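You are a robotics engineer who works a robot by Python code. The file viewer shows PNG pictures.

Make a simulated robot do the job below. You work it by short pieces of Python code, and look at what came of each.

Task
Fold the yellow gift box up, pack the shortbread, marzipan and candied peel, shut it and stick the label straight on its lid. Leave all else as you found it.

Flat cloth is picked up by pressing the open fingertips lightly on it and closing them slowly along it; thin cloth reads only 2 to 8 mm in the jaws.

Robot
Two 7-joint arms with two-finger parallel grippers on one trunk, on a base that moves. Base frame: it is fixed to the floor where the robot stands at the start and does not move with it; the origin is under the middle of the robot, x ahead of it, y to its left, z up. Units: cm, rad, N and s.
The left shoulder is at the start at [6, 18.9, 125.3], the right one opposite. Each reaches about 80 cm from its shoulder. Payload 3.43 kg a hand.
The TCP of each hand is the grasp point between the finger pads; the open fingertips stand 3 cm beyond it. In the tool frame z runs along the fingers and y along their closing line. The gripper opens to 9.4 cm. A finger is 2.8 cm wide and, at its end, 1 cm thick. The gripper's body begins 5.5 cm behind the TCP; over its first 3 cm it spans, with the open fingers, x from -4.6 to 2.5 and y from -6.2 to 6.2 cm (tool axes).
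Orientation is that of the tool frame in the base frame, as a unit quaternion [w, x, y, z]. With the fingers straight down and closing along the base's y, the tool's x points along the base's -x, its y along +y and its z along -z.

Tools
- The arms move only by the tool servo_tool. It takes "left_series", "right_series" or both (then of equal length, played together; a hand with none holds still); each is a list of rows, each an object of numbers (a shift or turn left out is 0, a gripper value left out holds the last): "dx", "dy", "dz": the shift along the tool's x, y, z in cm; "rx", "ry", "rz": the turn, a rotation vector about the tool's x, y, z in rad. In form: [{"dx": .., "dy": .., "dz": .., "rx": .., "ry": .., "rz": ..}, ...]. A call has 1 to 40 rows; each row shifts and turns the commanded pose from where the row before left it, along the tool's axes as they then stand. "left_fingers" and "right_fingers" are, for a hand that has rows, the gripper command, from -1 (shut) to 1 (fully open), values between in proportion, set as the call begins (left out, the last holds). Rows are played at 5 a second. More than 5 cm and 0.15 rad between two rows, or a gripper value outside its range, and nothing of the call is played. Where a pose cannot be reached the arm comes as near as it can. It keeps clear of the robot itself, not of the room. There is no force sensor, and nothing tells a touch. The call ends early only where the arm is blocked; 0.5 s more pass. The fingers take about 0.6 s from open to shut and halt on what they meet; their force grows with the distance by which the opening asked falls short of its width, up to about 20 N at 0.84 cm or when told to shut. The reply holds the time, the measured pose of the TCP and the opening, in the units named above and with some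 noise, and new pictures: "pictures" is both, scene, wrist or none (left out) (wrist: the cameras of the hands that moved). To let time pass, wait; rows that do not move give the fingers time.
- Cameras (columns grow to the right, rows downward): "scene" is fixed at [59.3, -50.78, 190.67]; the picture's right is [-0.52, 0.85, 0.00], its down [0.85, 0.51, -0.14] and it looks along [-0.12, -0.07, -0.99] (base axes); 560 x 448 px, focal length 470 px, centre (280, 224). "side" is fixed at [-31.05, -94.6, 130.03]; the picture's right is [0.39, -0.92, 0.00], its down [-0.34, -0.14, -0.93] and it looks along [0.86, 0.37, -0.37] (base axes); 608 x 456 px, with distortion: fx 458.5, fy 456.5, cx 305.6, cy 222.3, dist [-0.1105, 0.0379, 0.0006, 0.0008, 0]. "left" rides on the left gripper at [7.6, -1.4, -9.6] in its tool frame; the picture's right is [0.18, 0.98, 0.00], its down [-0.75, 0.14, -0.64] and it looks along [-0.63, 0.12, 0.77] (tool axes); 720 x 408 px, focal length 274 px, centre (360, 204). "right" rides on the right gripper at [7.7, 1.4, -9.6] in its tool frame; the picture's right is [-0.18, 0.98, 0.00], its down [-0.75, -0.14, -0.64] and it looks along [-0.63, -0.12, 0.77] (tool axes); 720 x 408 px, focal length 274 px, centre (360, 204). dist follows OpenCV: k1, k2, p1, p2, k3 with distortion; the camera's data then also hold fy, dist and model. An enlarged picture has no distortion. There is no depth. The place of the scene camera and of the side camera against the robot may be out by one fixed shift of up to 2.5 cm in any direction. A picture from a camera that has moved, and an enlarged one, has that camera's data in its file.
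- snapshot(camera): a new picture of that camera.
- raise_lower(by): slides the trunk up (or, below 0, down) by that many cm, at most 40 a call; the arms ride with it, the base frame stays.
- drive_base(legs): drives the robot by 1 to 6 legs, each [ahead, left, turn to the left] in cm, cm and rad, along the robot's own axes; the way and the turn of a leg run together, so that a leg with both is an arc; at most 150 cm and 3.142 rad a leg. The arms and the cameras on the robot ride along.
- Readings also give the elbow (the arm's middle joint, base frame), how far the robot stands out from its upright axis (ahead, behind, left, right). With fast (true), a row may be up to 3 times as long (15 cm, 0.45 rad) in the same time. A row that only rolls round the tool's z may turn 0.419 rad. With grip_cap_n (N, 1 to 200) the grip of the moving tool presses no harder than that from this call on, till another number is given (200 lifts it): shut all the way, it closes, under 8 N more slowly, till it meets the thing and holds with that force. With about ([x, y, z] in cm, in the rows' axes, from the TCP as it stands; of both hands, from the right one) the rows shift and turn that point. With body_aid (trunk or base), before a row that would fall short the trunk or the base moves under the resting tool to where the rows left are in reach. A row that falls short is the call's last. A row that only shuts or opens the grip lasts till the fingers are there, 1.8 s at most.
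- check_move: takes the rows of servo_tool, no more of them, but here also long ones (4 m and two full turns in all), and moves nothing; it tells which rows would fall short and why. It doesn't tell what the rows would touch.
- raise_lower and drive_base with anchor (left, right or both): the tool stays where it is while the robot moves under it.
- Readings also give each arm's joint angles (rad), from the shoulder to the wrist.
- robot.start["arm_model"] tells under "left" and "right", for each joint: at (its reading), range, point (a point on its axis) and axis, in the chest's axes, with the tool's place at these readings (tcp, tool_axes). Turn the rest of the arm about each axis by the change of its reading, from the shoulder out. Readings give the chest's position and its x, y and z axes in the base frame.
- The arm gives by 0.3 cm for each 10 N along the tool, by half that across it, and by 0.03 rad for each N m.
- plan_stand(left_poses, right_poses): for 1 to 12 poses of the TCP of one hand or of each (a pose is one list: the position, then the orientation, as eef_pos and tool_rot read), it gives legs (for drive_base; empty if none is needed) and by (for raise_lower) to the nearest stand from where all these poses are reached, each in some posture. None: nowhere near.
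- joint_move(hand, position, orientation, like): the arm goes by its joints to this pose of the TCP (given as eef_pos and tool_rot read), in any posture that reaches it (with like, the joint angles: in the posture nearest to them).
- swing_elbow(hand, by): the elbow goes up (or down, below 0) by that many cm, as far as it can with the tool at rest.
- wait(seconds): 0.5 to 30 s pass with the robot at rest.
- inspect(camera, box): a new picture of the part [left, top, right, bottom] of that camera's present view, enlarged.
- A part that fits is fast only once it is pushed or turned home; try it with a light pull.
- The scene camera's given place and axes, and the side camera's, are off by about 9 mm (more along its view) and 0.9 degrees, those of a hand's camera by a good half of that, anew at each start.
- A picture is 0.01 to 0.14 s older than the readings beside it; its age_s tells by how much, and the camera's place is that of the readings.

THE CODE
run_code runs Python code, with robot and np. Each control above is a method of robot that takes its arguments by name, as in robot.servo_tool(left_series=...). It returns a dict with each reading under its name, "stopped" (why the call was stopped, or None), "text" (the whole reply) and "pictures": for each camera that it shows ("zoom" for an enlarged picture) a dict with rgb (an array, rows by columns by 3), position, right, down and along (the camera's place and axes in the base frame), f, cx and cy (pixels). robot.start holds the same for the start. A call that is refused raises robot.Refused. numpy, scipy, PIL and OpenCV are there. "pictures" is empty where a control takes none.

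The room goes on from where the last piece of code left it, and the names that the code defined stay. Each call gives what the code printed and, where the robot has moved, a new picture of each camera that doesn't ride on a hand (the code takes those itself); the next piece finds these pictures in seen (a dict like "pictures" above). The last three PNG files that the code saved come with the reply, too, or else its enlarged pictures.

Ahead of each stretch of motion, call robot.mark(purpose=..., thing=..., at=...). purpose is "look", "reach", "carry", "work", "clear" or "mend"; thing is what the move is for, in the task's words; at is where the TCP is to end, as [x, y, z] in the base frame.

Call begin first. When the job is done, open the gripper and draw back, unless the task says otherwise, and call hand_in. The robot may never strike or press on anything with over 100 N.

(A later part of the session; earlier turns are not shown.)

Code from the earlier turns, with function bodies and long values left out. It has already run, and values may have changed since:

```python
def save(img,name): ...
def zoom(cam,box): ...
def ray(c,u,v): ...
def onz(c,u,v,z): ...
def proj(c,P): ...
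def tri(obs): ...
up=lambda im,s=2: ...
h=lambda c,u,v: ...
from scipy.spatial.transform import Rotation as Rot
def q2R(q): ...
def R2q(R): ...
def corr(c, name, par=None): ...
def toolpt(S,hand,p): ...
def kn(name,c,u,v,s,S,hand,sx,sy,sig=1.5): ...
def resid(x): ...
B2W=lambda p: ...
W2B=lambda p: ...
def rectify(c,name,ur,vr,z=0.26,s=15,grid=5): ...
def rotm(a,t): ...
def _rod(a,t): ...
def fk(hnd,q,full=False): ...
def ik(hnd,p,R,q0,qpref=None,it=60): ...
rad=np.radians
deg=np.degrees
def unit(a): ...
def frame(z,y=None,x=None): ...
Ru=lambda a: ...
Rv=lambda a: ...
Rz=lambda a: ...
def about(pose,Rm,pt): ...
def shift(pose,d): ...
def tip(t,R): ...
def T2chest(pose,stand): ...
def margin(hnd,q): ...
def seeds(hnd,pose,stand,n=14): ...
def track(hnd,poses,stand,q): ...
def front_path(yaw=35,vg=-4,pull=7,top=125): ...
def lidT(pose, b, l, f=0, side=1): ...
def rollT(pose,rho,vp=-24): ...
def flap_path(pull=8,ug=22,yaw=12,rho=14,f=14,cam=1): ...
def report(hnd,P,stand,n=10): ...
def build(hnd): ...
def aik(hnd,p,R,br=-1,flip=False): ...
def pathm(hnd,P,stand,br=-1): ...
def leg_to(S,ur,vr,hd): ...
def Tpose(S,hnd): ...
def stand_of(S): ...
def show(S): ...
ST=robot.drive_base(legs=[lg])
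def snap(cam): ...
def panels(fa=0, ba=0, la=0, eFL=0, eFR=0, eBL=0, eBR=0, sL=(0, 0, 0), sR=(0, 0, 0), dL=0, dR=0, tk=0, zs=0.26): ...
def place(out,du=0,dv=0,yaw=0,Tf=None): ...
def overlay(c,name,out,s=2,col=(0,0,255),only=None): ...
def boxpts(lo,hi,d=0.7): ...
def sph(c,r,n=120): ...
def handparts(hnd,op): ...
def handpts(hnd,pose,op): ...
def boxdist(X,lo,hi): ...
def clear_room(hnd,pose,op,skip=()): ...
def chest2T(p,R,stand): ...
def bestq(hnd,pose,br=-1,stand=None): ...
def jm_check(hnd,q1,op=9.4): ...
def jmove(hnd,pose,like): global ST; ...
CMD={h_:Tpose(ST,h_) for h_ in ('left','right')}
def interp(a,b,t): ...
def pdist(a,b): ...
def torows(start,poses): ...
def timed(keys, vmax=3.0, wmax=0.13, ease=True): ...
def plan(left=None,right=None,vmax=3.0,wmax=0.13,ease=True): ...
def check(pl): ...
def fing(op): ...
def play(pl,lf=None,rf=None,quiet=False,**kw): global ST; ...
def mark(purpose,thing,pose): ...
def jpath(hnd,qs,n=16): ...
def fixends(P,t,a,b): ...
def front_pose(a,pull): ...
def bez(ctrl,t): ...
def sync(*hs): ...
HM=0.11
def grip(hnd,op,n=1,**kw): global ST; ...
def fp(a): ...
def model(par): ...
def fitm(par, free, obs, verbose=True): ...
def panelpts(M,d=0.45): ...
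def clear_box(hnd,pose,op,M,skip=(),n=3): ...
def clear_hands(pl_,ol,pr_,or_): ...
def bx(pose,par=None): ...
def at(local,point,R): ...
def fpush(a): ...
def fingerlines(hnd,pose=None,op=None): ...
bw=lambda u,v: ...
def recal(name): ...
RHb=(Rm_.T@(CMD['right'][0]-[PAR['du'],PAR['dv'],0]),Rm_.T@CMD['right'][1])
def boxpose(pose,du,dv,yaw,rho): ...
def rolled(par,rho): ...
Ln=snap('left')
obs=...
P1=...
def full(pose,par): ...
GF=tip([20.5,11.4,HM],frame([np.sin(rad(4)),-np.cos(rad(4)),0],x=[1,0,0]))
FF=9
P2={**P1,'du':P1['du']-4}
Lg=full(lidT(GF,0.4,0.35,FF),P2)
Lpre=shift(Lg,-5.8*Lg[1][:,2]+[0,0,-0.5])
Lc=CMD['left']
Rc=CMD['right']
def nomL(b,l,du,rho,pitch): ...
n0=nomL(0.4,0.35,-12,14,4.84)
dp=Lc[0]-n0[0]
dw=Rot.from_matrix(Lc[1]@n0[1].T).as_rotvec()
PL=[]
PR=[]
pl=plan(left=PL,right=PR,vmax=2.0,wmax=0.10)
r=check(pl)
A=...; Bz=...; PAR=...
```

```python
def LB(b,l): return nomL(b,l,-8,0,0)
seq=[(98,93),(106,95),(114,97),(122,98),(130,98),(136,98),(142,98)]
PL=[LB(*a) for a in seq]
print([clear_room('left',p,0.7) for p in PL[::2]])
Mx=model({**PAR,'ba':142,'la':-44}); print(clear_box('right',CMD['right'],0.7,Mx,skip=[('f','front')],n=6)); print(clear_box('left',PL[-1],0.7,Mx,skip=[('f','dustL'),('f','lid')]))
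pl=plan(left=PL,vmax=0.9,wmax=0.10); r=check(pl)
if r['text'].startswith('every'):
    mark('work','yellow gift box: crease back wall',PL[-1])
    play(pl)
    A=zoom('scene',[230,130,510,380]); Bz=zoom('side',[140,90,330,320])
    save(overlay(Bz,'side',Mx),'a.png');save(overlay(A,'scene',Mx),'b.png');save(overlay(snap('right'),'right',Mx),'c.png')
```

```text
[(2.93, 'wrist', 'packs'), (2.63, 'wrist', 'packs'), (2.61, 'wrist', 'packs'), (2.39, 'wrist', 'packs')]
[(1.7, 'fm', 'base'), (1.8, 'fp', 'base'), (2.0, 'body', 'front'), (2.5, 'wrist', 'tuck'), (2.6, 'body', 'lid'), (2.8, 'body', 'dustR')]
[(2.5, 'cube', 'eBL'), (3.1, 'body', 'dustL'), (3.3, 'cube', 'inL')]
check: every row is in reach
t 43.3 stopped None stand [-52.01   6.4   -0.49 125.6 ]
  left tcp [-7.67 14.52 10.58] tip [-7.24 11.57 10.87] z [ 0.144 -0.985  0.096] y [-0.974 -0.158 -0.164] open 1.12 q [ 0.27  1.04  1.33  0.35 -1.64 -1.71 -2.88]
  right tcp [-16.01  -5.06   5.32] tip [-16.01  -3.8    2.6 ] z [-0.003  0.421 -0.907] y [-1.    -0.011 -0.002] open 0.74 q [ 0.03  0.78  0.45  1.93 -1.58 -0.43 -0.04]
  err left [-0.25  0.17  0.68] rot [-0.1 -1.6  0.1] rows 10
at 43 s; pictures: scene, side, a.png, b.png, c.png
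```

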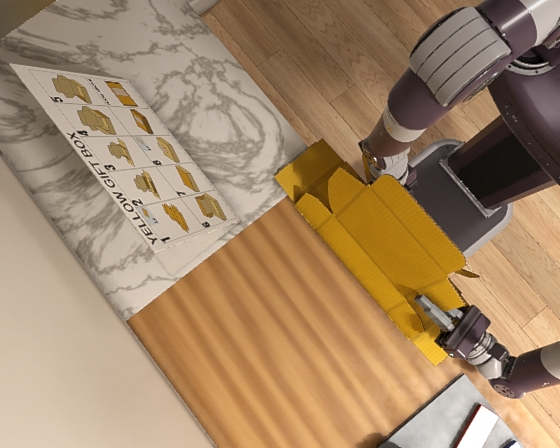

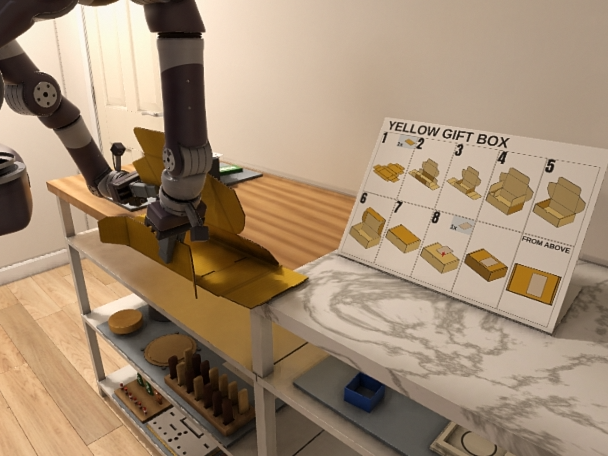

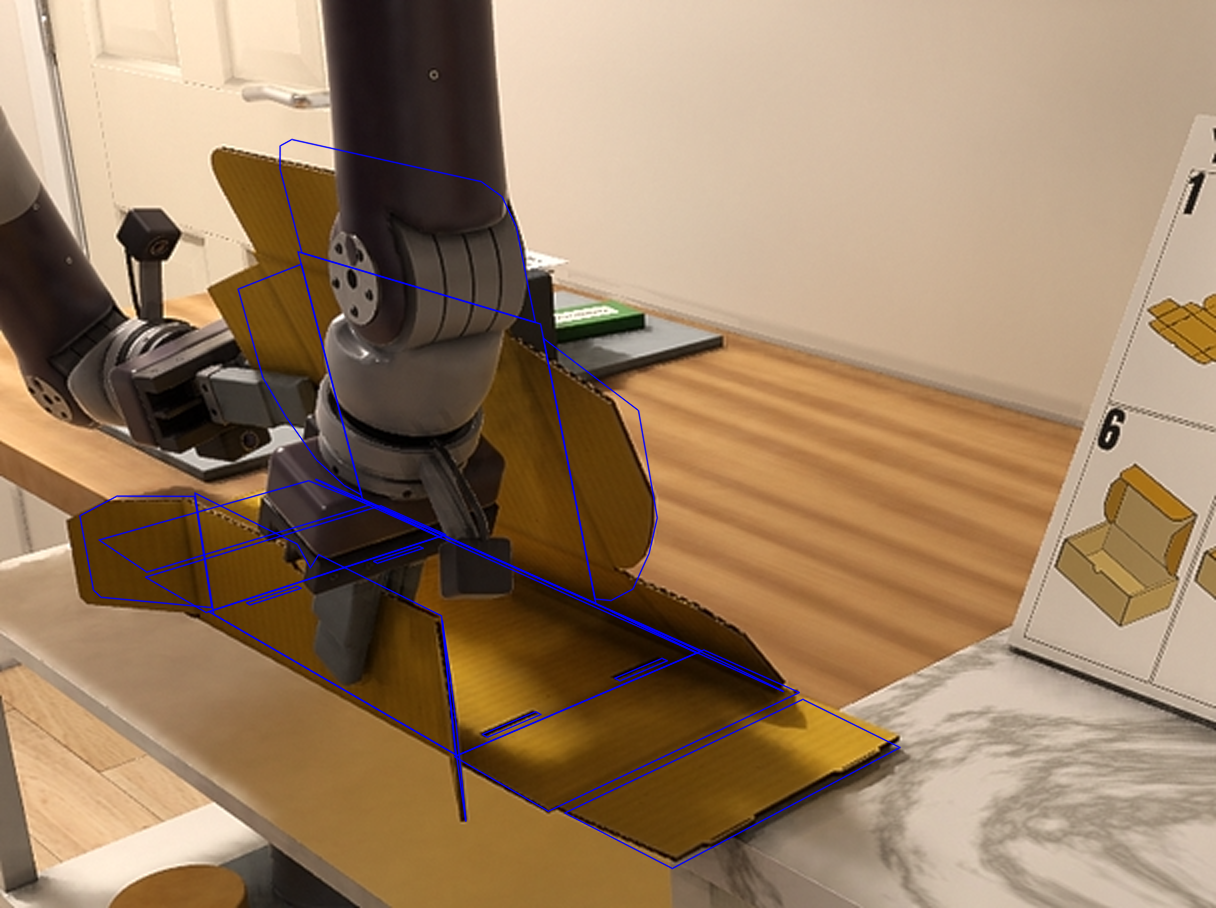

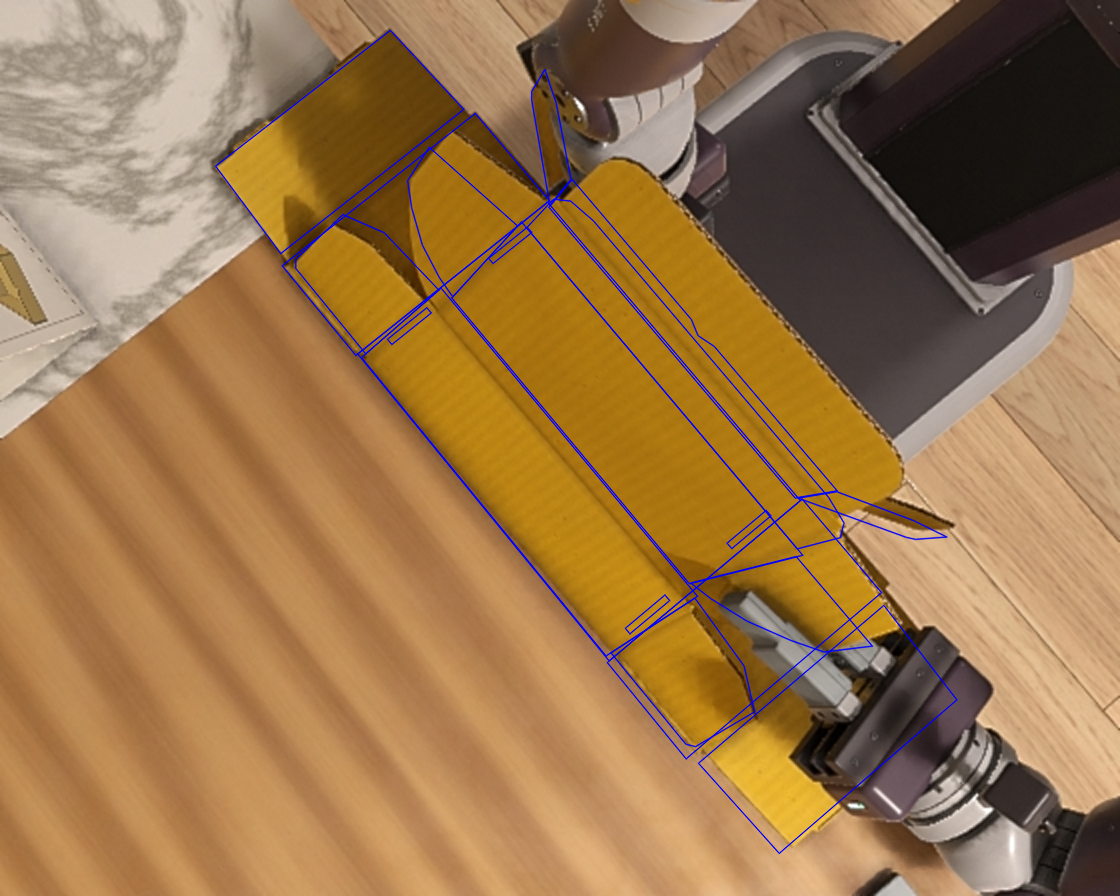

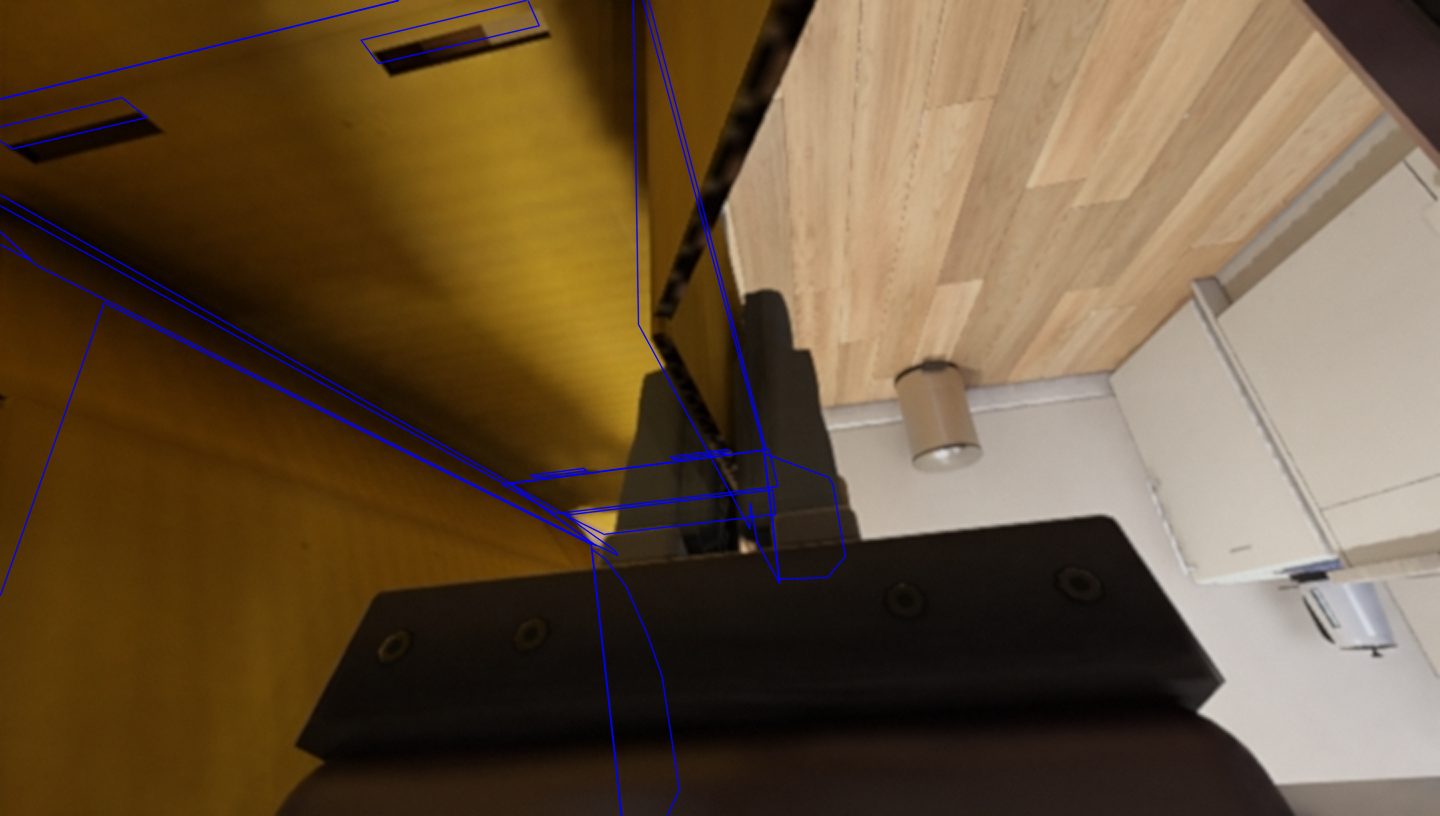

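```python
obs=[('side',Bz,'dustR',5,617,402),('side',Bz,'dustL',5,209,289),('side',Bz,'back',1,620,570),('side',Bz,'eBR',3,745,632),('side',Bz,'eBR',2,785,682),('side',Bz,'slotR1','c',642,668),('side',Bz,'slotR-1','c',510,723),('side',Bz,'front',1,438,612),('side',Bz,'front',5,183,498),('side',Bz,'tuck',5,213,152),
('scene',A,'dustR',5,456,133),('scene',A,'dustR',4,408,183),('scene',A,'dustL',5,900,627),('scene',A,'eBR',3,335,223),('scene',A,'eBL',3,757,712),('scene',A,'inR',1,389,30),('scene',A,'inR',2,216,163),('scene',A,'inL',2,790,845),('scene',A,'tuck',2,620,157),('scene',A,'tuck',5,904,470)]
P3=fitm({**PAR,'ba':135,'la':-25},['du','dv','yaw','pitch','dz','fa','ba','la','dL','dR','tk','eBR','eBL'],obs)
save(overlay(Bz,'side',model(P3)),'a.png');save(overlay(A,'scene',model(P3)),'b.png')
```

```text
{'du': -8.32, 'fa': 88.74, 'dv': 0.01, 'yaw': 0.88, 'eFL': -31.18, 'eFR': -30.67, 'ba': 126.91, 'la': -10.64, 'dL': -1.89, 'pitch': 0.15, 'dz': 0.13, 'dR': -10.53, 'tk': -17.84, 'eBR': -1.54, 'eBL': 3.6}
res [-3. -3. -1. -4.  4.  5. -0.  2.  0. -0. -4. -0. -0.  0. -1.  3.  1. -4.
  2.  2. -5. -4. -2. -3.  2. -1. -4. -1.  3.  1. -0. -1. -0.  5.  1.  2.
  4. -0. -1.  2.]
at 43 s; pictures: a.png, b.png
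```

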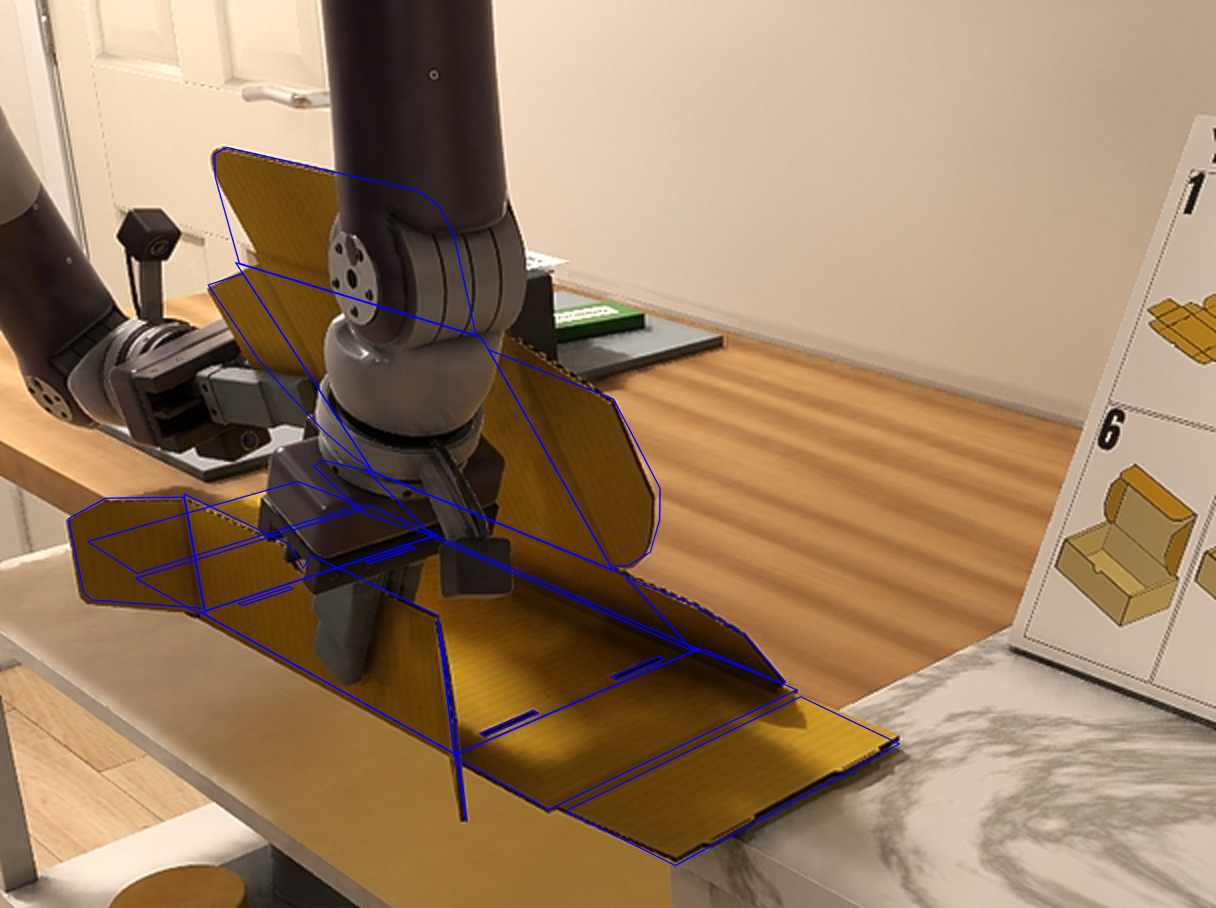

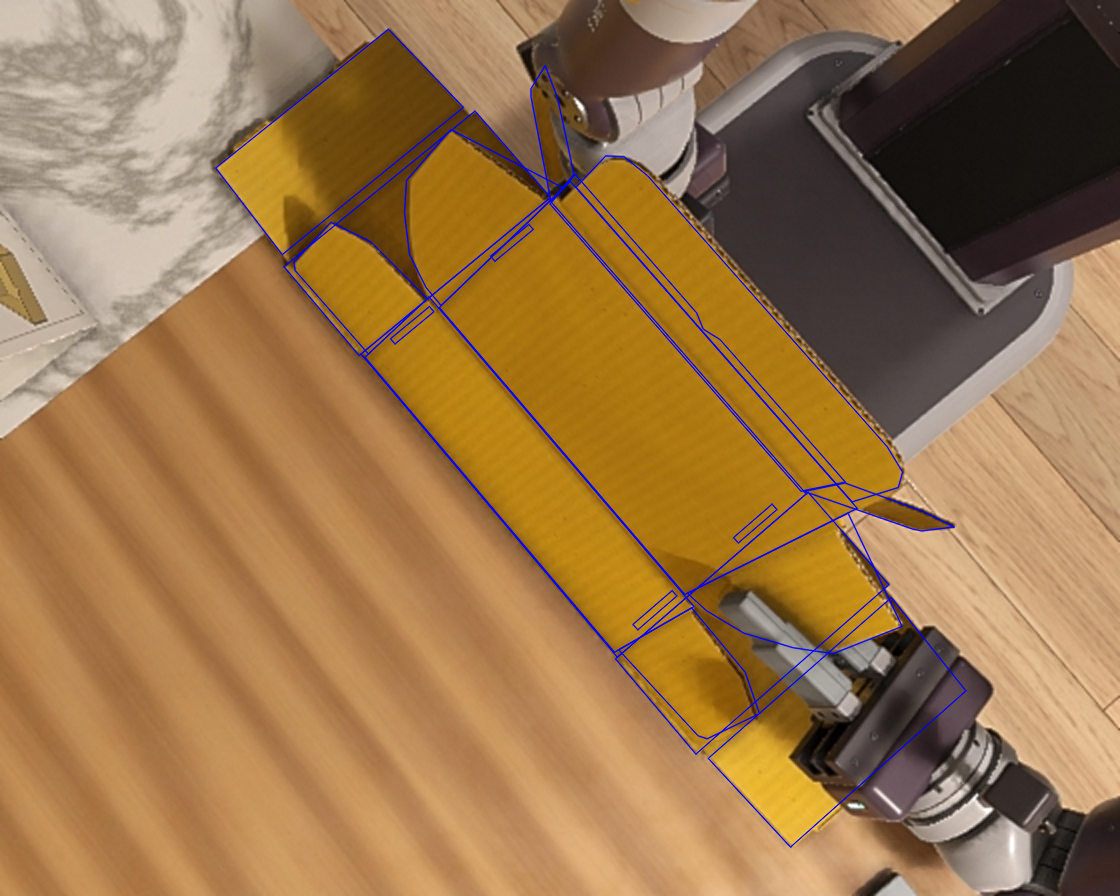

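```python
Lm=Tpose(ST,'left'); HB=np.array([-0.8,0,0.15])
def Larc(d,roll=0,dr=0.1):
    p=Lm[0]-HB; p2=Rv(-d)@p; r=np.hypot(p2[0],p2[2]); p2[[0,2]]*=(r+dr)/r
    return (HB+p2+[0.2,0,0],Rv(-roll)@CMD0L[1])
CMD0L=CMD['left']
def Rfa(a): return boxpose(about(RHb,Rv(a-90),[-7.6,0,HM]),-8,0,0,0)
for d,roll in ((0,0),(9,0),(18,-3),(18,0)): 
    q,m=bestq('left',Larc(d,roll)); print(d,roll,q.round(2),round(m,2),clear_room('left',Larc(d,roll),2))
Mx=model({**PAR,'du':-8.2,'fa':57,'ba':145,'la':-15}); print(clear_box('right',Rfa(57),0.7,Mx,skip=[('f','front')],n=5)); print(clear_box('left',Larc(18,-3),2,Mx,skip=[('f','dustL'),('f','lid')]))
PL=[Larc(0,0),Larc(2,0),Larc(5,-0.5),Larc(9,-1)]; PR=[Rfa(82),Rfa(72),Rfa(64),Rfa(58)]
pl=plan(left=PL,right=PR,vmax=1.5,wmax=0.1); r=check(pl)
r2=check(plan(left=PL+[Larc(18,-3)],right=PR+[Rfa(57)],vmax=1.5,wmax=0.1))
if r['text'].startswith('every'):
    mark('work','yellow gift box: crease back wall',PL[-1])
    play(pl)
    A=zoom('scene',[230,130,510,380]); Bz=zoom('side',[110,110,330,320])
    Mx=model({**PAR,'du':-8.2,'fa':58,'ba':136,'la':-15})
    save(overlay(Bz,'side',Mx),'a.png');save(overlay(A,'scene',Mx),'b.png')
```

```text
0 0 [ 0.27  1.04  1.41  0.21 -1.63 -1.7  -2.8 ] 0.18 (2.91, 'wrist', 'packs')
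9 0 [ 0.28  1.06  1.44  0.21 -1.65 -1.71 -2.84] 0.16 (2.46, 'wrist', 'table')
18 -3 [ 0.29  1.09  1.45  0.21 -1.66 -1.7  -2.84] 0.17 (1.6, 'wrist', 'table')
18 0 [ 0.29  1.1   1.44  0.21 -1.66 -1.71 -2.89] 0.11 (1.36, 'wrist', 'table')
[(1.7, 'fm', 'base'), (1.7, 'fp', 'base'), (1.8, 'body', 'front'), (2.5, 'body', 'tuck'), (2.8, 'body', 'eFR')]
[(1.5, 'cube', 'inL'), (2.3, 'cube', 'outL'), (2.7, 'flange', 'inL')]
check: every row is in reach
check: every row is in reach
t 44.9 stopped None stand [-51.71   6.35  -0.49 125.55]
  left tcp [-8.98 14.6   9.63] tip [-8.55 11.65  9.92] z [ 0.145 -0.985  0.098] y [-0.975 -0.159 -0.153] open 1.35 q [ 0.29  1.03  1.37  0.37 -1.66 -1.71 -2.92]
  right tcp [-18.52  -5.04   4.4 ] tip [-17.1   -3.78   2.07] z [ 0.473  0.418 -0.775] y [-0.849 -0.018 -0.528] open 0.72 q [ 0.06  0.39  1.26  1.75 -0.61 -0.89 -1.23]
  err left [0.1  0.08 0.18] rot [-0.3 -2.   0.1] rows 7
  err right [-0.07 -0.03 -0.02] rot [-0.5  0.1  0.7] rows 7
at 45 s; pictures: scene, side, a.png, b.png
```

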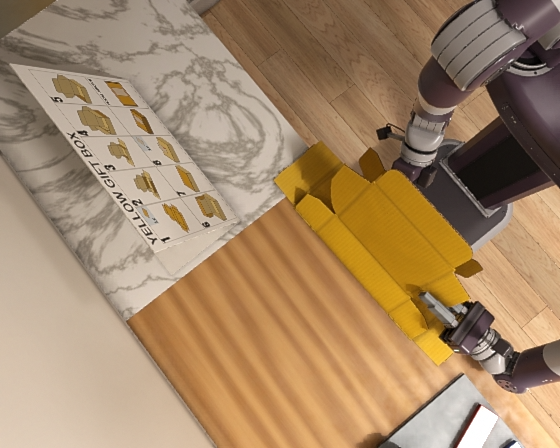

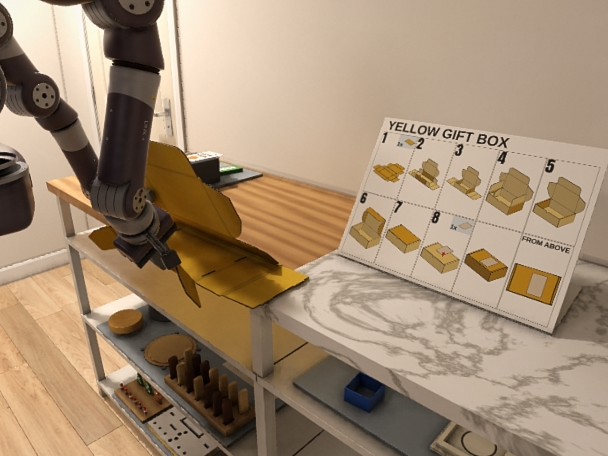

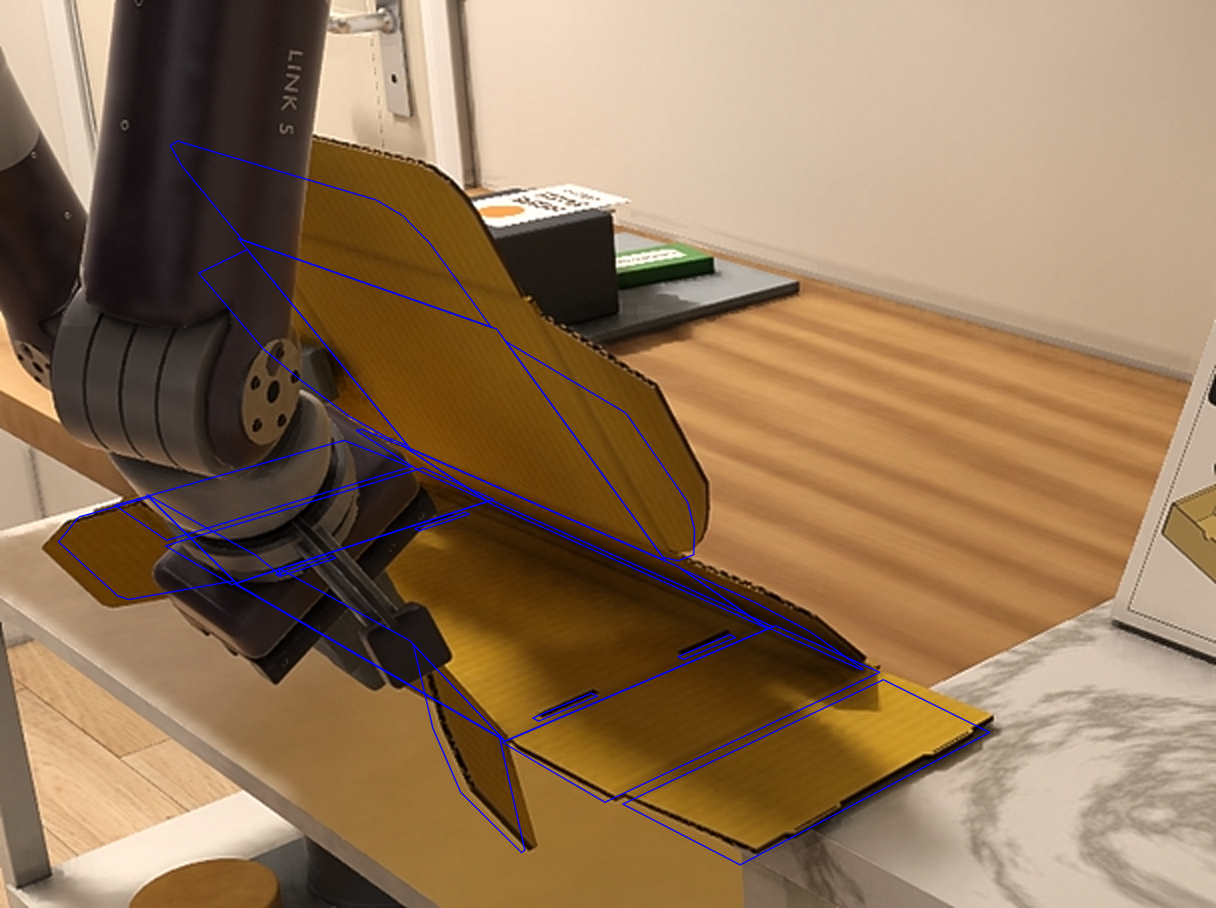

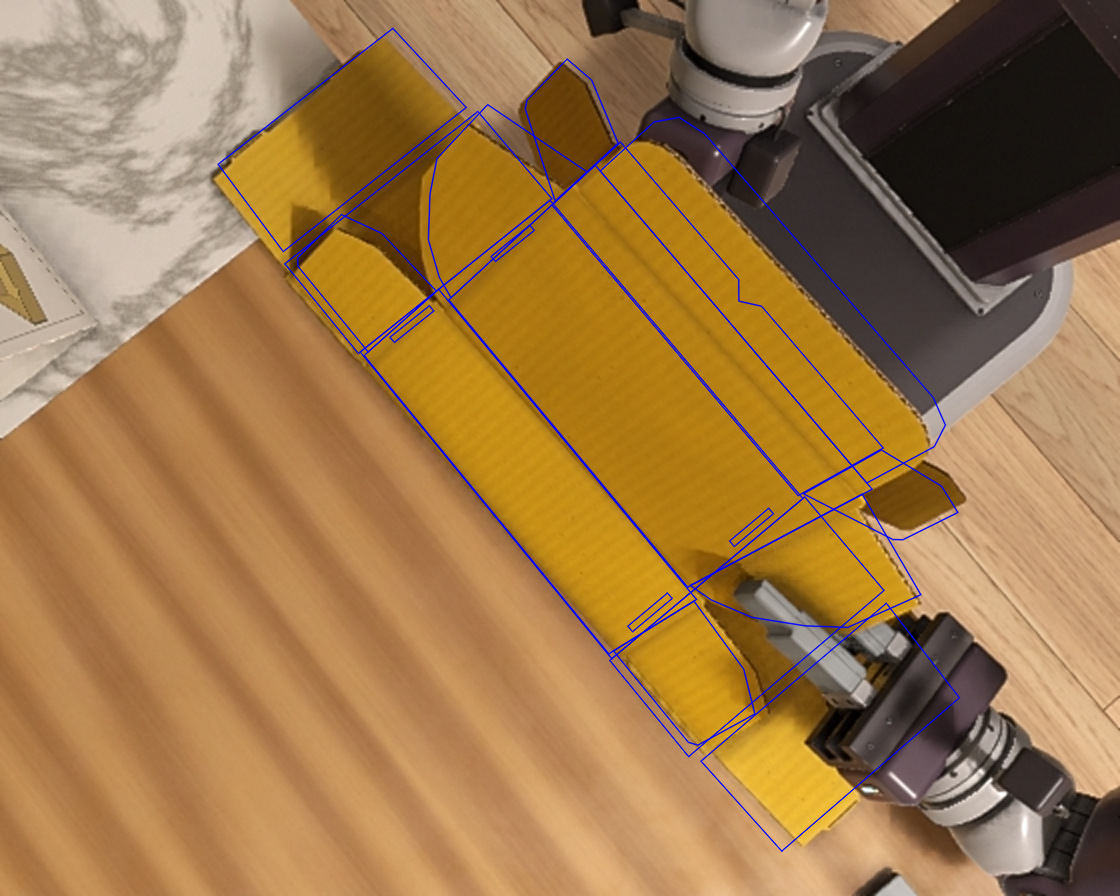

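```python
obs=[('side',Bz,'dustR',5,658,385),('side',Bz,'dustR',4,707,482),('side',Bz,'lid',1,531,297),('side',Bz,'back',1,682,556),('side',Bz,'eBR',3,808,612),('side',Bz,'eBR',2,866,657),('side',Bz,'slotR1','c',706,644),('side',Bz,'slotR-1','c',568,703),('side',Bz,'inR',2,992,717),('side',Bz,'inR',1,752,848),('side',Bz,'eFR',2,534,846),('side',Bz,'eFL',3,43,548),
('scene',A,'dustR',5,470,125),('scene',A,'dustR',4,423,178),('scene',A,'dustL',5,921,602),('scene',A,'eBR',3,338,228),('scene',A,'eBL',3,770,712),('scene',A,'inR',1,385,38),('scene',A,'inR',2,213,178),('scene',A,'inL',2,803,845),('scene',A,'lid',2,864,500)]
P3=fitm({**PAR,'fa':58,'ba':133,'la':-18,'dR':0,'tk':0},['du','dv','yaw','fa','ba','la','dL','dR','eBR','sR2','pitch','dz'],obs)
```

```text
{'du': -8.37, 'fa': 56.86, 'dv': 0.32, 'yaw': 2.14, 'eFL': -31.18, 'eFR': -30.67, 'ba': 133.94, 'la': -18.35, 'dL': 9.27, 'dR': 0.08, 'tk': 0, 'eBR': -1.74, 'sR2': 1.94, 'pitch': 0.51, 'dz': 0.01}
res [-1. -2. -1. -1. -1.  0. -2.  2.  7.  4. -1.  1. -1. -1. -0. -0. -0. -0.
  3.  0. -1.  1. -0. -0. -3. -1.  1. -3.  2.  1. -2.  1. -0.  1. -1. -2.
  1.  1. -0.  1.  2.  4.]
at 45 s; pictures: none, as the robot has not moved
```

```python
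PL=[Larc(13,-2,0.15),Larc(18,-3.5,0.2),Larc(22,-5,0.2)]
Mx=model({**P3,'ba':146}); print(clear_box('left',PL[-1],2,Mx,skip=[('f','dustL'),('f','lid')]),clear_room('left',PL[-1],2))
pl=plan(left=PL,vmax=0.8,wmax=0.1); r=check(pl)
if r['text'].startswith('every'):
    mark('work','yellow gift box: crease back wall',PL[-1])
    play(pl)
    A=zoom('scene',[230,130,510,380]); Bz=zoom('side',[110,110,330,320])
    save(overlay(Bz,'side',Mx),'a.png');save(overlay(A,'scene',Mx),'b.png')
```

```text
[(0.9, 'cube', 'inL'), (1.7, 'cube', 'outL'), (2.0, 'flange', 'inL')] (1.33, 'cube', 'table')
check: every row is in reach
t 46.3 stopped None stand [-51.69   6.35  -0.49 125.56]
  left tcp [-10.66  14.6    7.95] tip [-10.18  11.66   8.26] z [ 0.16  -0.982  0.105] y [-0.98  -0.171 -0.1  ] open 2.23 q [ 0.3   1.08  1.38  0.37 -1.66 -1.71 -2.93]
  right tcp [-18.5   -5.07   4.38] tip [-17.09  -3.83   2.05] z [ 0.473  0.416 -0.777] y [-0.85  -0.018 -0.527] open 0.73 q [ 0.06  0.39  1.26  1.75 -0.61 -0.89 -1.23]
  err left [0.38 0.08 0.59] rot [-1.1 -3.   0.7] rows 5
at 46 s; pictures: scene, side, a.png, b.png
```

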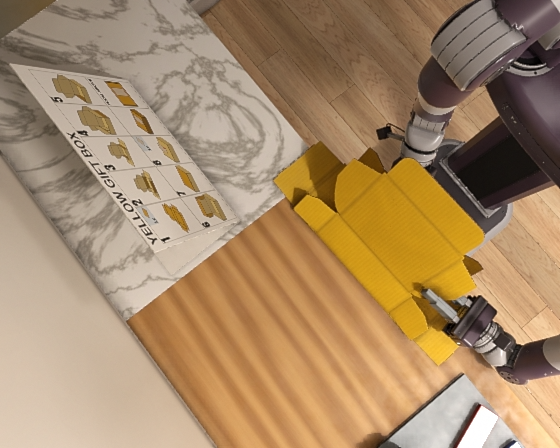

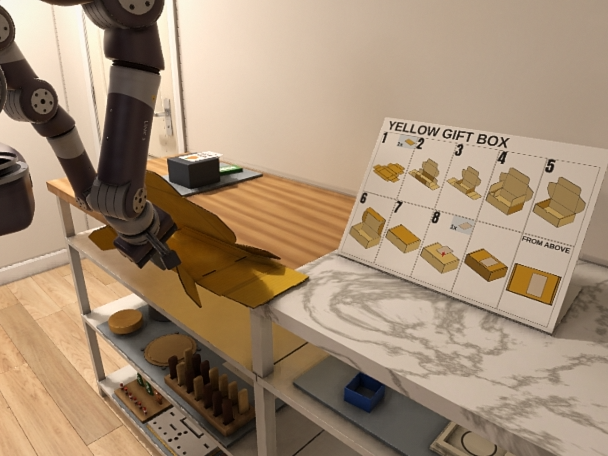

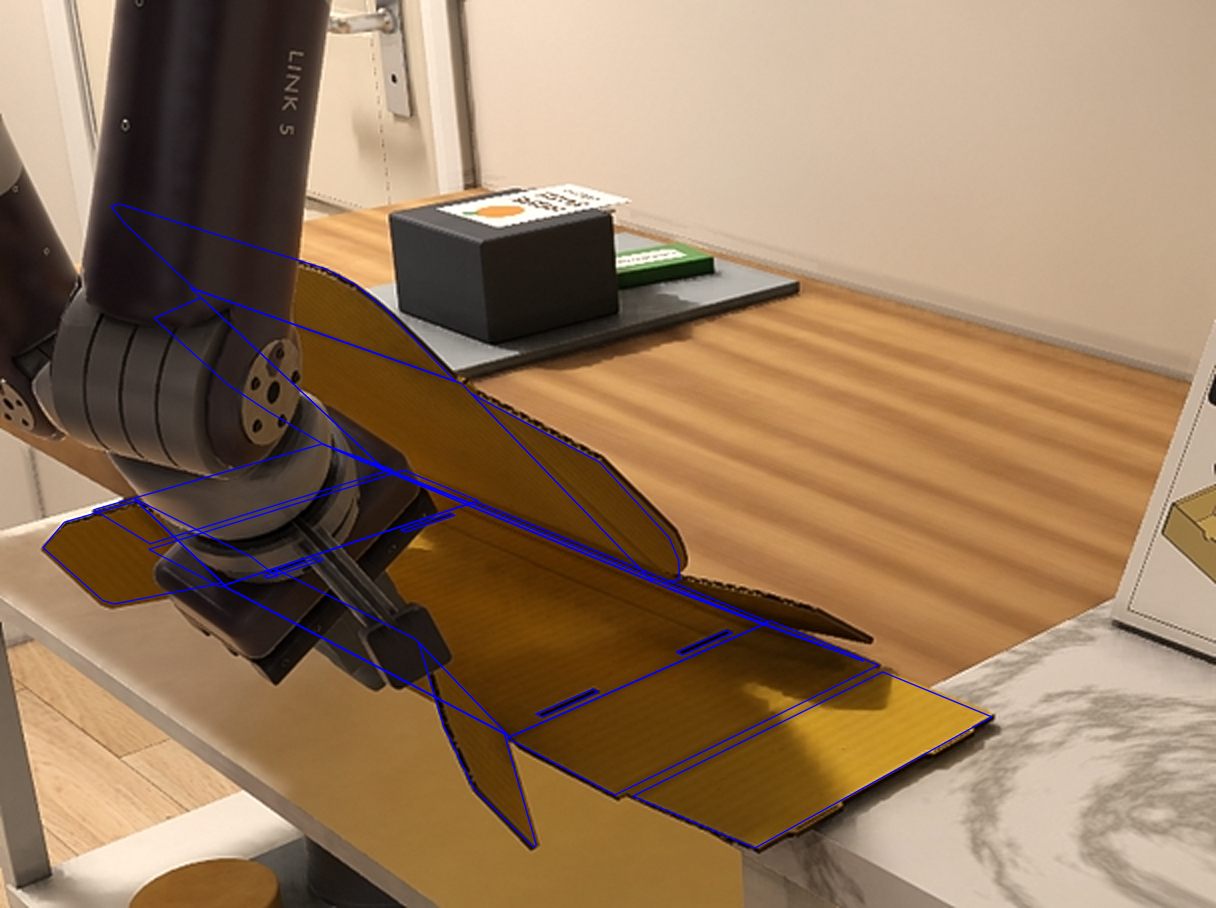

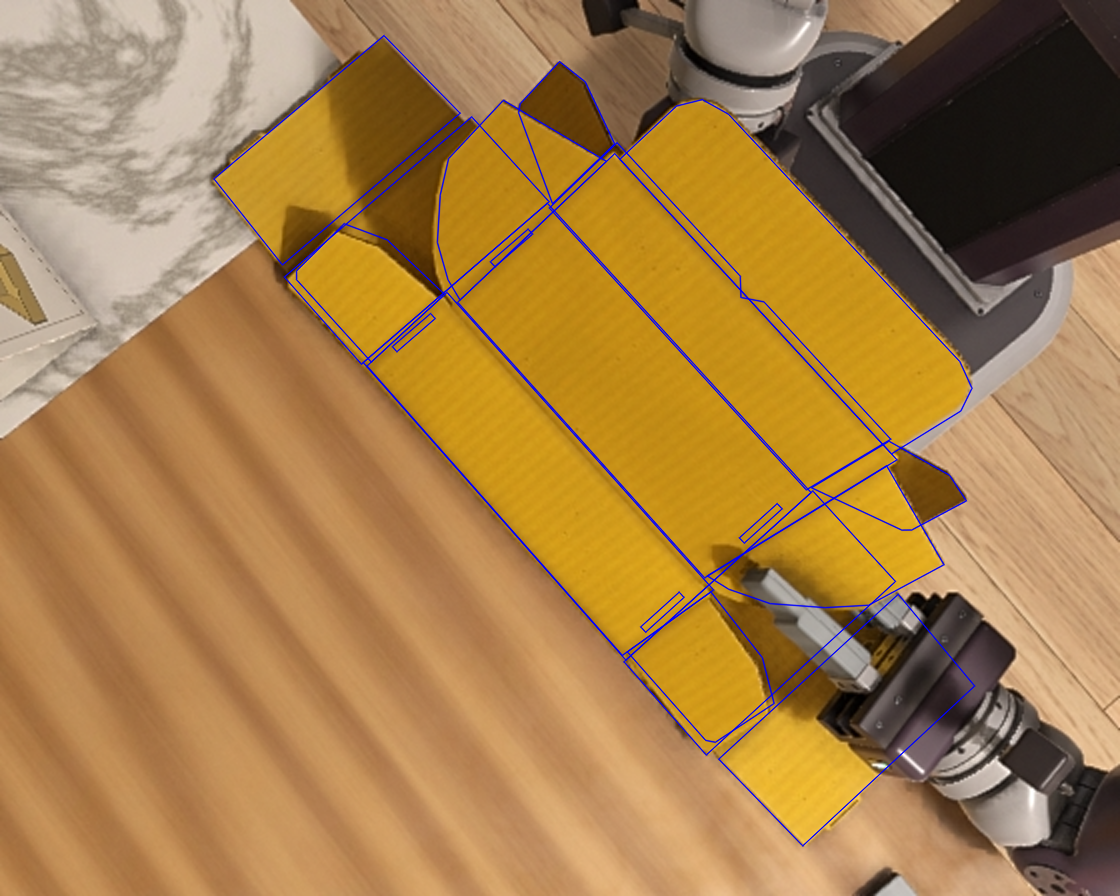

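```python
PL=[Larc(12,-3),Larc(0,-2),LB(112,96),LB(100,88),LB(88,77),LB(78,66)]
PR=[Rfa(58),Rfa(60),Rfa(68),Rfa(77),Rfa(85),Rfa(90)]
print([clear_room('left',p,5) for p in PL])
pl=plan(left=PL,right=PR,vmax=1.8,wmax=0.11); r=check(pl)
if r['text'].startswith('every'):
    mark('work','yellow gift box: let back wall rise',PL[-1])
    play(pl,lf=4.5)
    A=zoom('scene',[210,130,510,400]); Bz=zoom('side',[80,70,350,330]); Ln=snap('left')
    Mx=model({**PAR,'ba':78,'la':-12,'dL':3})
    save(overlay(Bz,'side',Mx),'a.png');save(overlay(A,'scene',Mx),'b.png');save(overlay(Ln,'left',Mx),'c.png')
```

```text
[(2.27, 'wrist', 'table'), (3.0, 'wrist', 'packs'), (2.72, 'wrist', 'packs'), (3.24, 'wrist', 'packs'), (3.85, 'wrist', 'packs'), (4.16, 'wrist', 'packs')]
check: every row is in reach
t 50.5 stopped None stand [-51.53   6.35  -0.49 125.65]
  left tcp [ 2.87 14.41 12.44] tip [ 3.37 11.45 12.44] z [ 0.168 -0.986  0.001] y [-0.905 -0.153  0.396] open 4.53 q [ 0.22  1.21  0.91  0.38 -1.6  -1.6  -2.09]
  right tcp [-15.66  -4.98   5.22] tip [-15.66  -3.73   2.49] z [ 0.002  0.418 -0.908] y [-1.     0.003 -0.001] open 0.77 q [ 0.03  0.76  0.47  1.93 -1.56 -0.43 -0.05]
  err left [0.08 0.06 0.03] rot [-0.  -0.4 -0.2] rows 11
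  err right [ 0.07  0.02 -0.05] rot [-0.1 -0.1 -0.4] rows 11
at 50 s; pictures: scene, side, a.png, b.png, c.png
```

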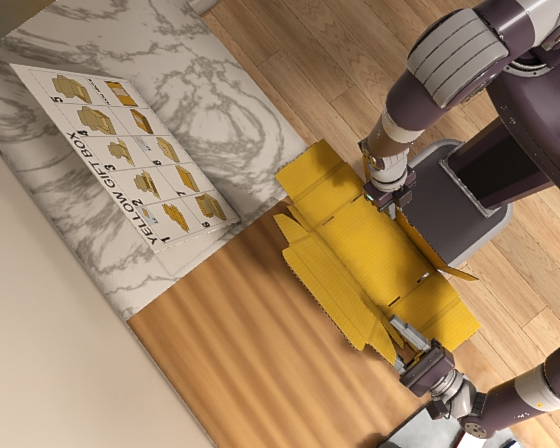

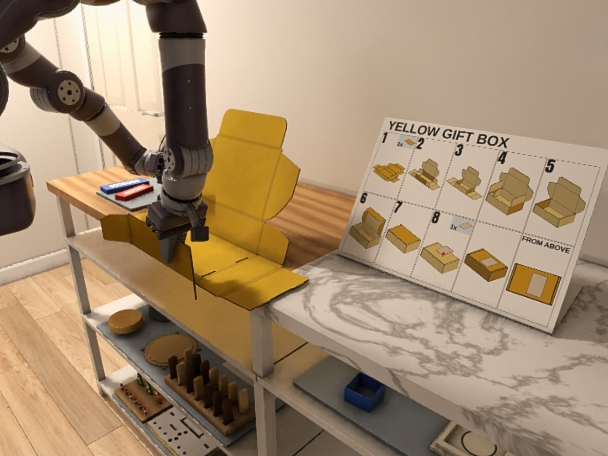

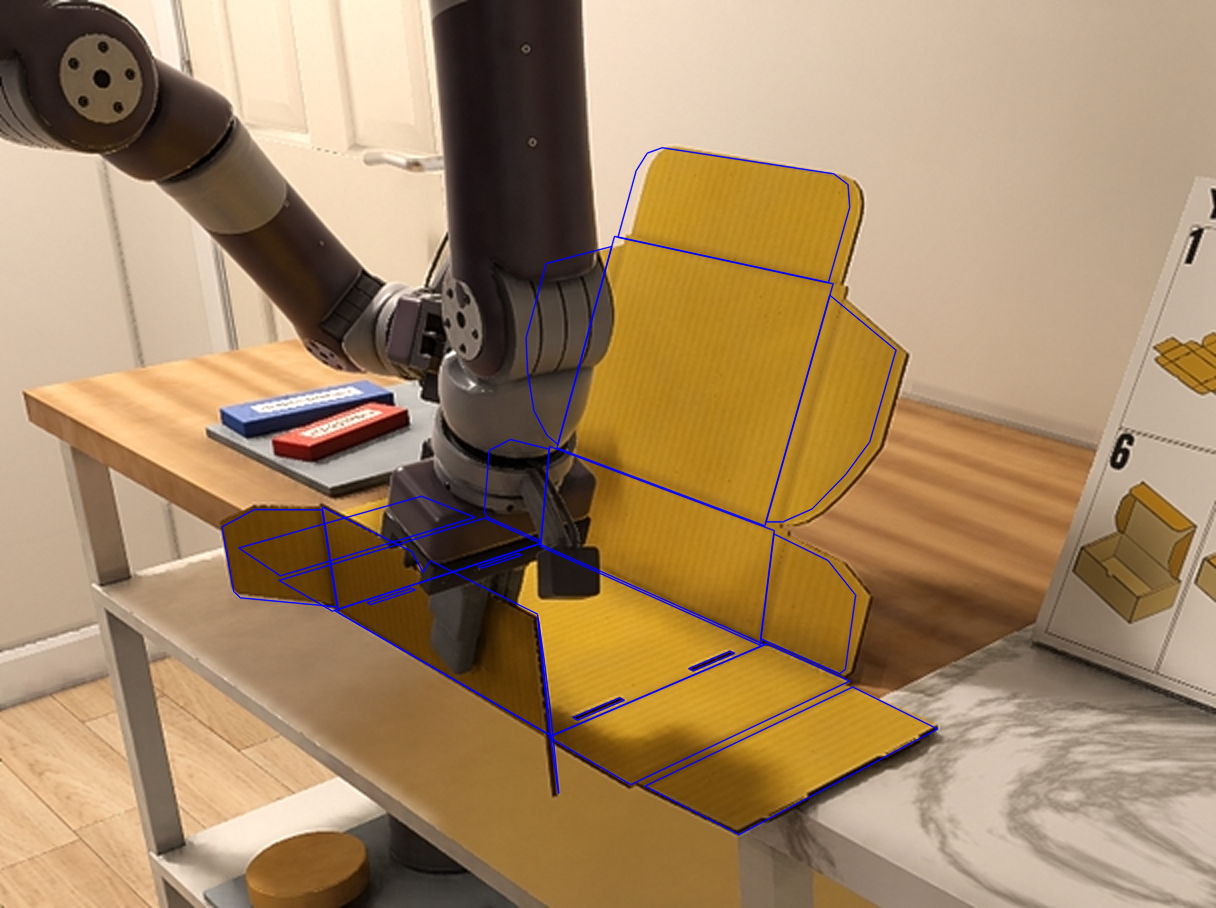

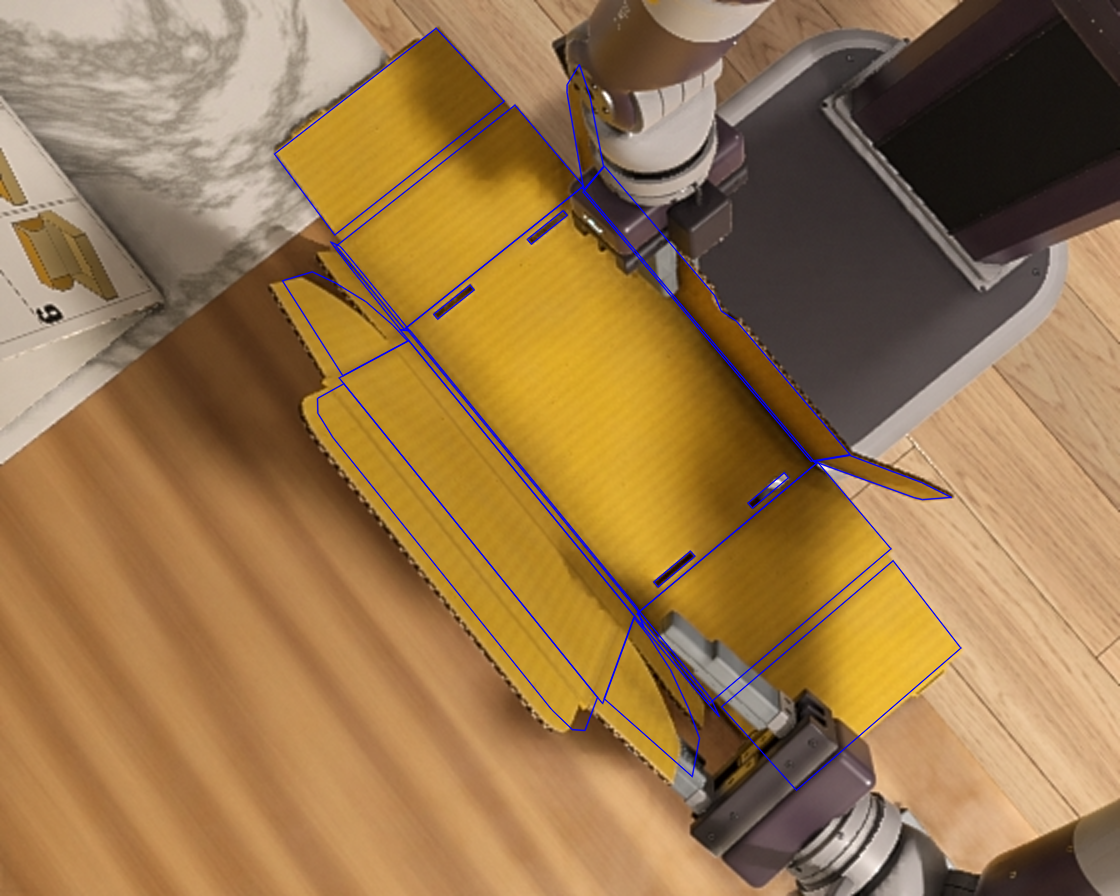

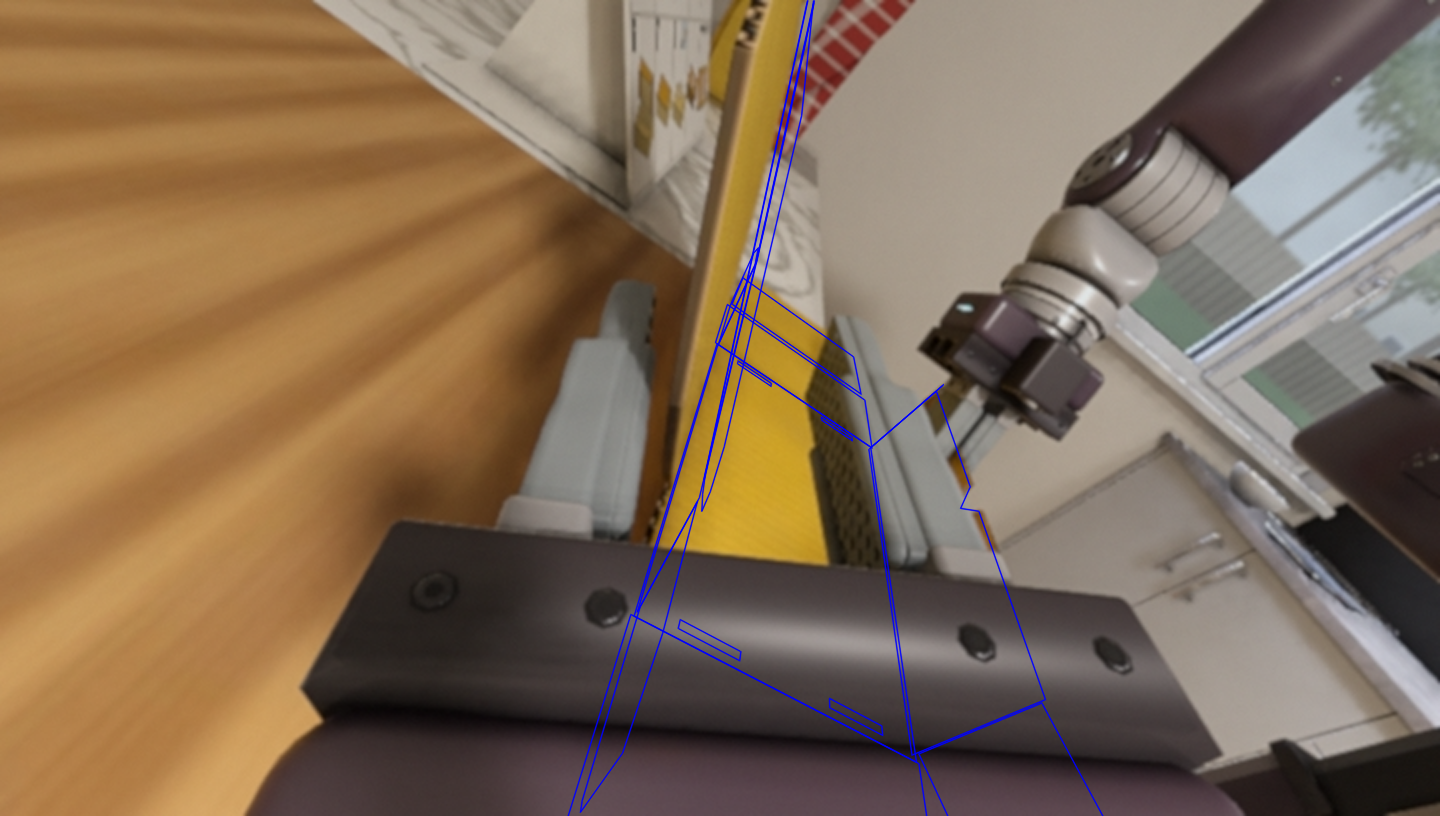

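```python
obs=[('side',Bz,'dustR',5,906,354),('side',Bz,'dustR',4,884,447),('side',Bz,'lid',1,843,287),('side',Bz,'back',1,789,537),('side',Bz,'eBR',3,868,596),('side',Bz,'eBR',2,858,672),('side',Bz,'lid',2,627,238),('side',Bz,'slotR1','c',711,661),('side',Bz,'slotR-1','c',599,708),('side',Bz,'front',5,321,508),
('scene',A,'dustR',5,273,285),('scene',A,'eBR',3,320,255),('scene',A,'eBL',3,703,723),('scene',A,'dustL',5,674,781),('scene',A,'slotR1','c',454,301),('scene',A,'slotR-1','c',547,227),('scene',A,'slotL1','c',674,569),('scene',A,'slotL-1','c',768,490),('left',Ln,'dustL',5,755,48)]
PAR=fitm({**PAR,'ba':70,'la':-4,'dL':2},['du','dv','yaw','fa','ba','la','dL','dR','eBR','eBL'],obs)
```

```text
{'du': -7.67, 'fa': 84.56, 'dv': 0.06, 'yaw': -1.89, 'eFL': -31.18, 'eFR': -30.67, 'ba': 71.31, 'la': -3.98, 'dL': 8.45, 'dR': -2.34, 'eBR': -6.28, 'eBL': 4.29}
res [ 2. -1. -2. -2.  1. -2. -2. -5.  4.  1. -4. -1.  6. -2.  1.  0. -3. -0.
 -1. -2. -3. -3. -4. -4.  1.  1.  0. -0. -0. -0.  3.  2. -9.  6. -6.  9.
 -3. 11.]
at 50 s; pictures: none, as the robot has not moved
```

```python
PAR=fitm({**PAR,'yaw':0,'du':-8},['du','dv','yaw'],[o for o in obs if o[2].startswith('slot')])
PAR=fitm(PAR,['fa','ba','la','dL','dR','eBR','eBL'],[o for o in obs if not o[2].startswith('slot')])
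save(overlay(Bz,'side',model(PAR)),'a.png');save(overlay(A,'scene',model(PAR)),'b.png')
```

```text
{'du': -8.01, 'fa': 84.56, 'dv': -0.02, 'yaw': -0.07, 'eFL': -31.18, 'eFR': -30.67, 'ba': 71.31, 'la': -3.98, 'dL': 8.45, 'dR': -2.34, 'eBR': -6.28, 'eBL': 4.29}
res [ 1.  0. -0.  1. -0.  1.  0. -0.  0. -0.  0.  0.]
{'du': -8.01, 'fa': 89.18, 'dv': -0.02, 'yaw': -0.07, 'eFL': -31.18, 'eFR': -30.67, 'ba': 68.6, 'la': -6.11, 'dL': 14.17, 'dR': 8.43, 'eBR': -3.35, 'eBL': -1.36}
res [ 1. -3. -7. -6. 14.  4. -0. -6.  3. -1. -6. -3. 12.  5. -0. -1. -4.  8.
 -4. -1.  2.  3.  4.  1. -4. 33.]
at 50 s; pictures: a.png, b.png
```

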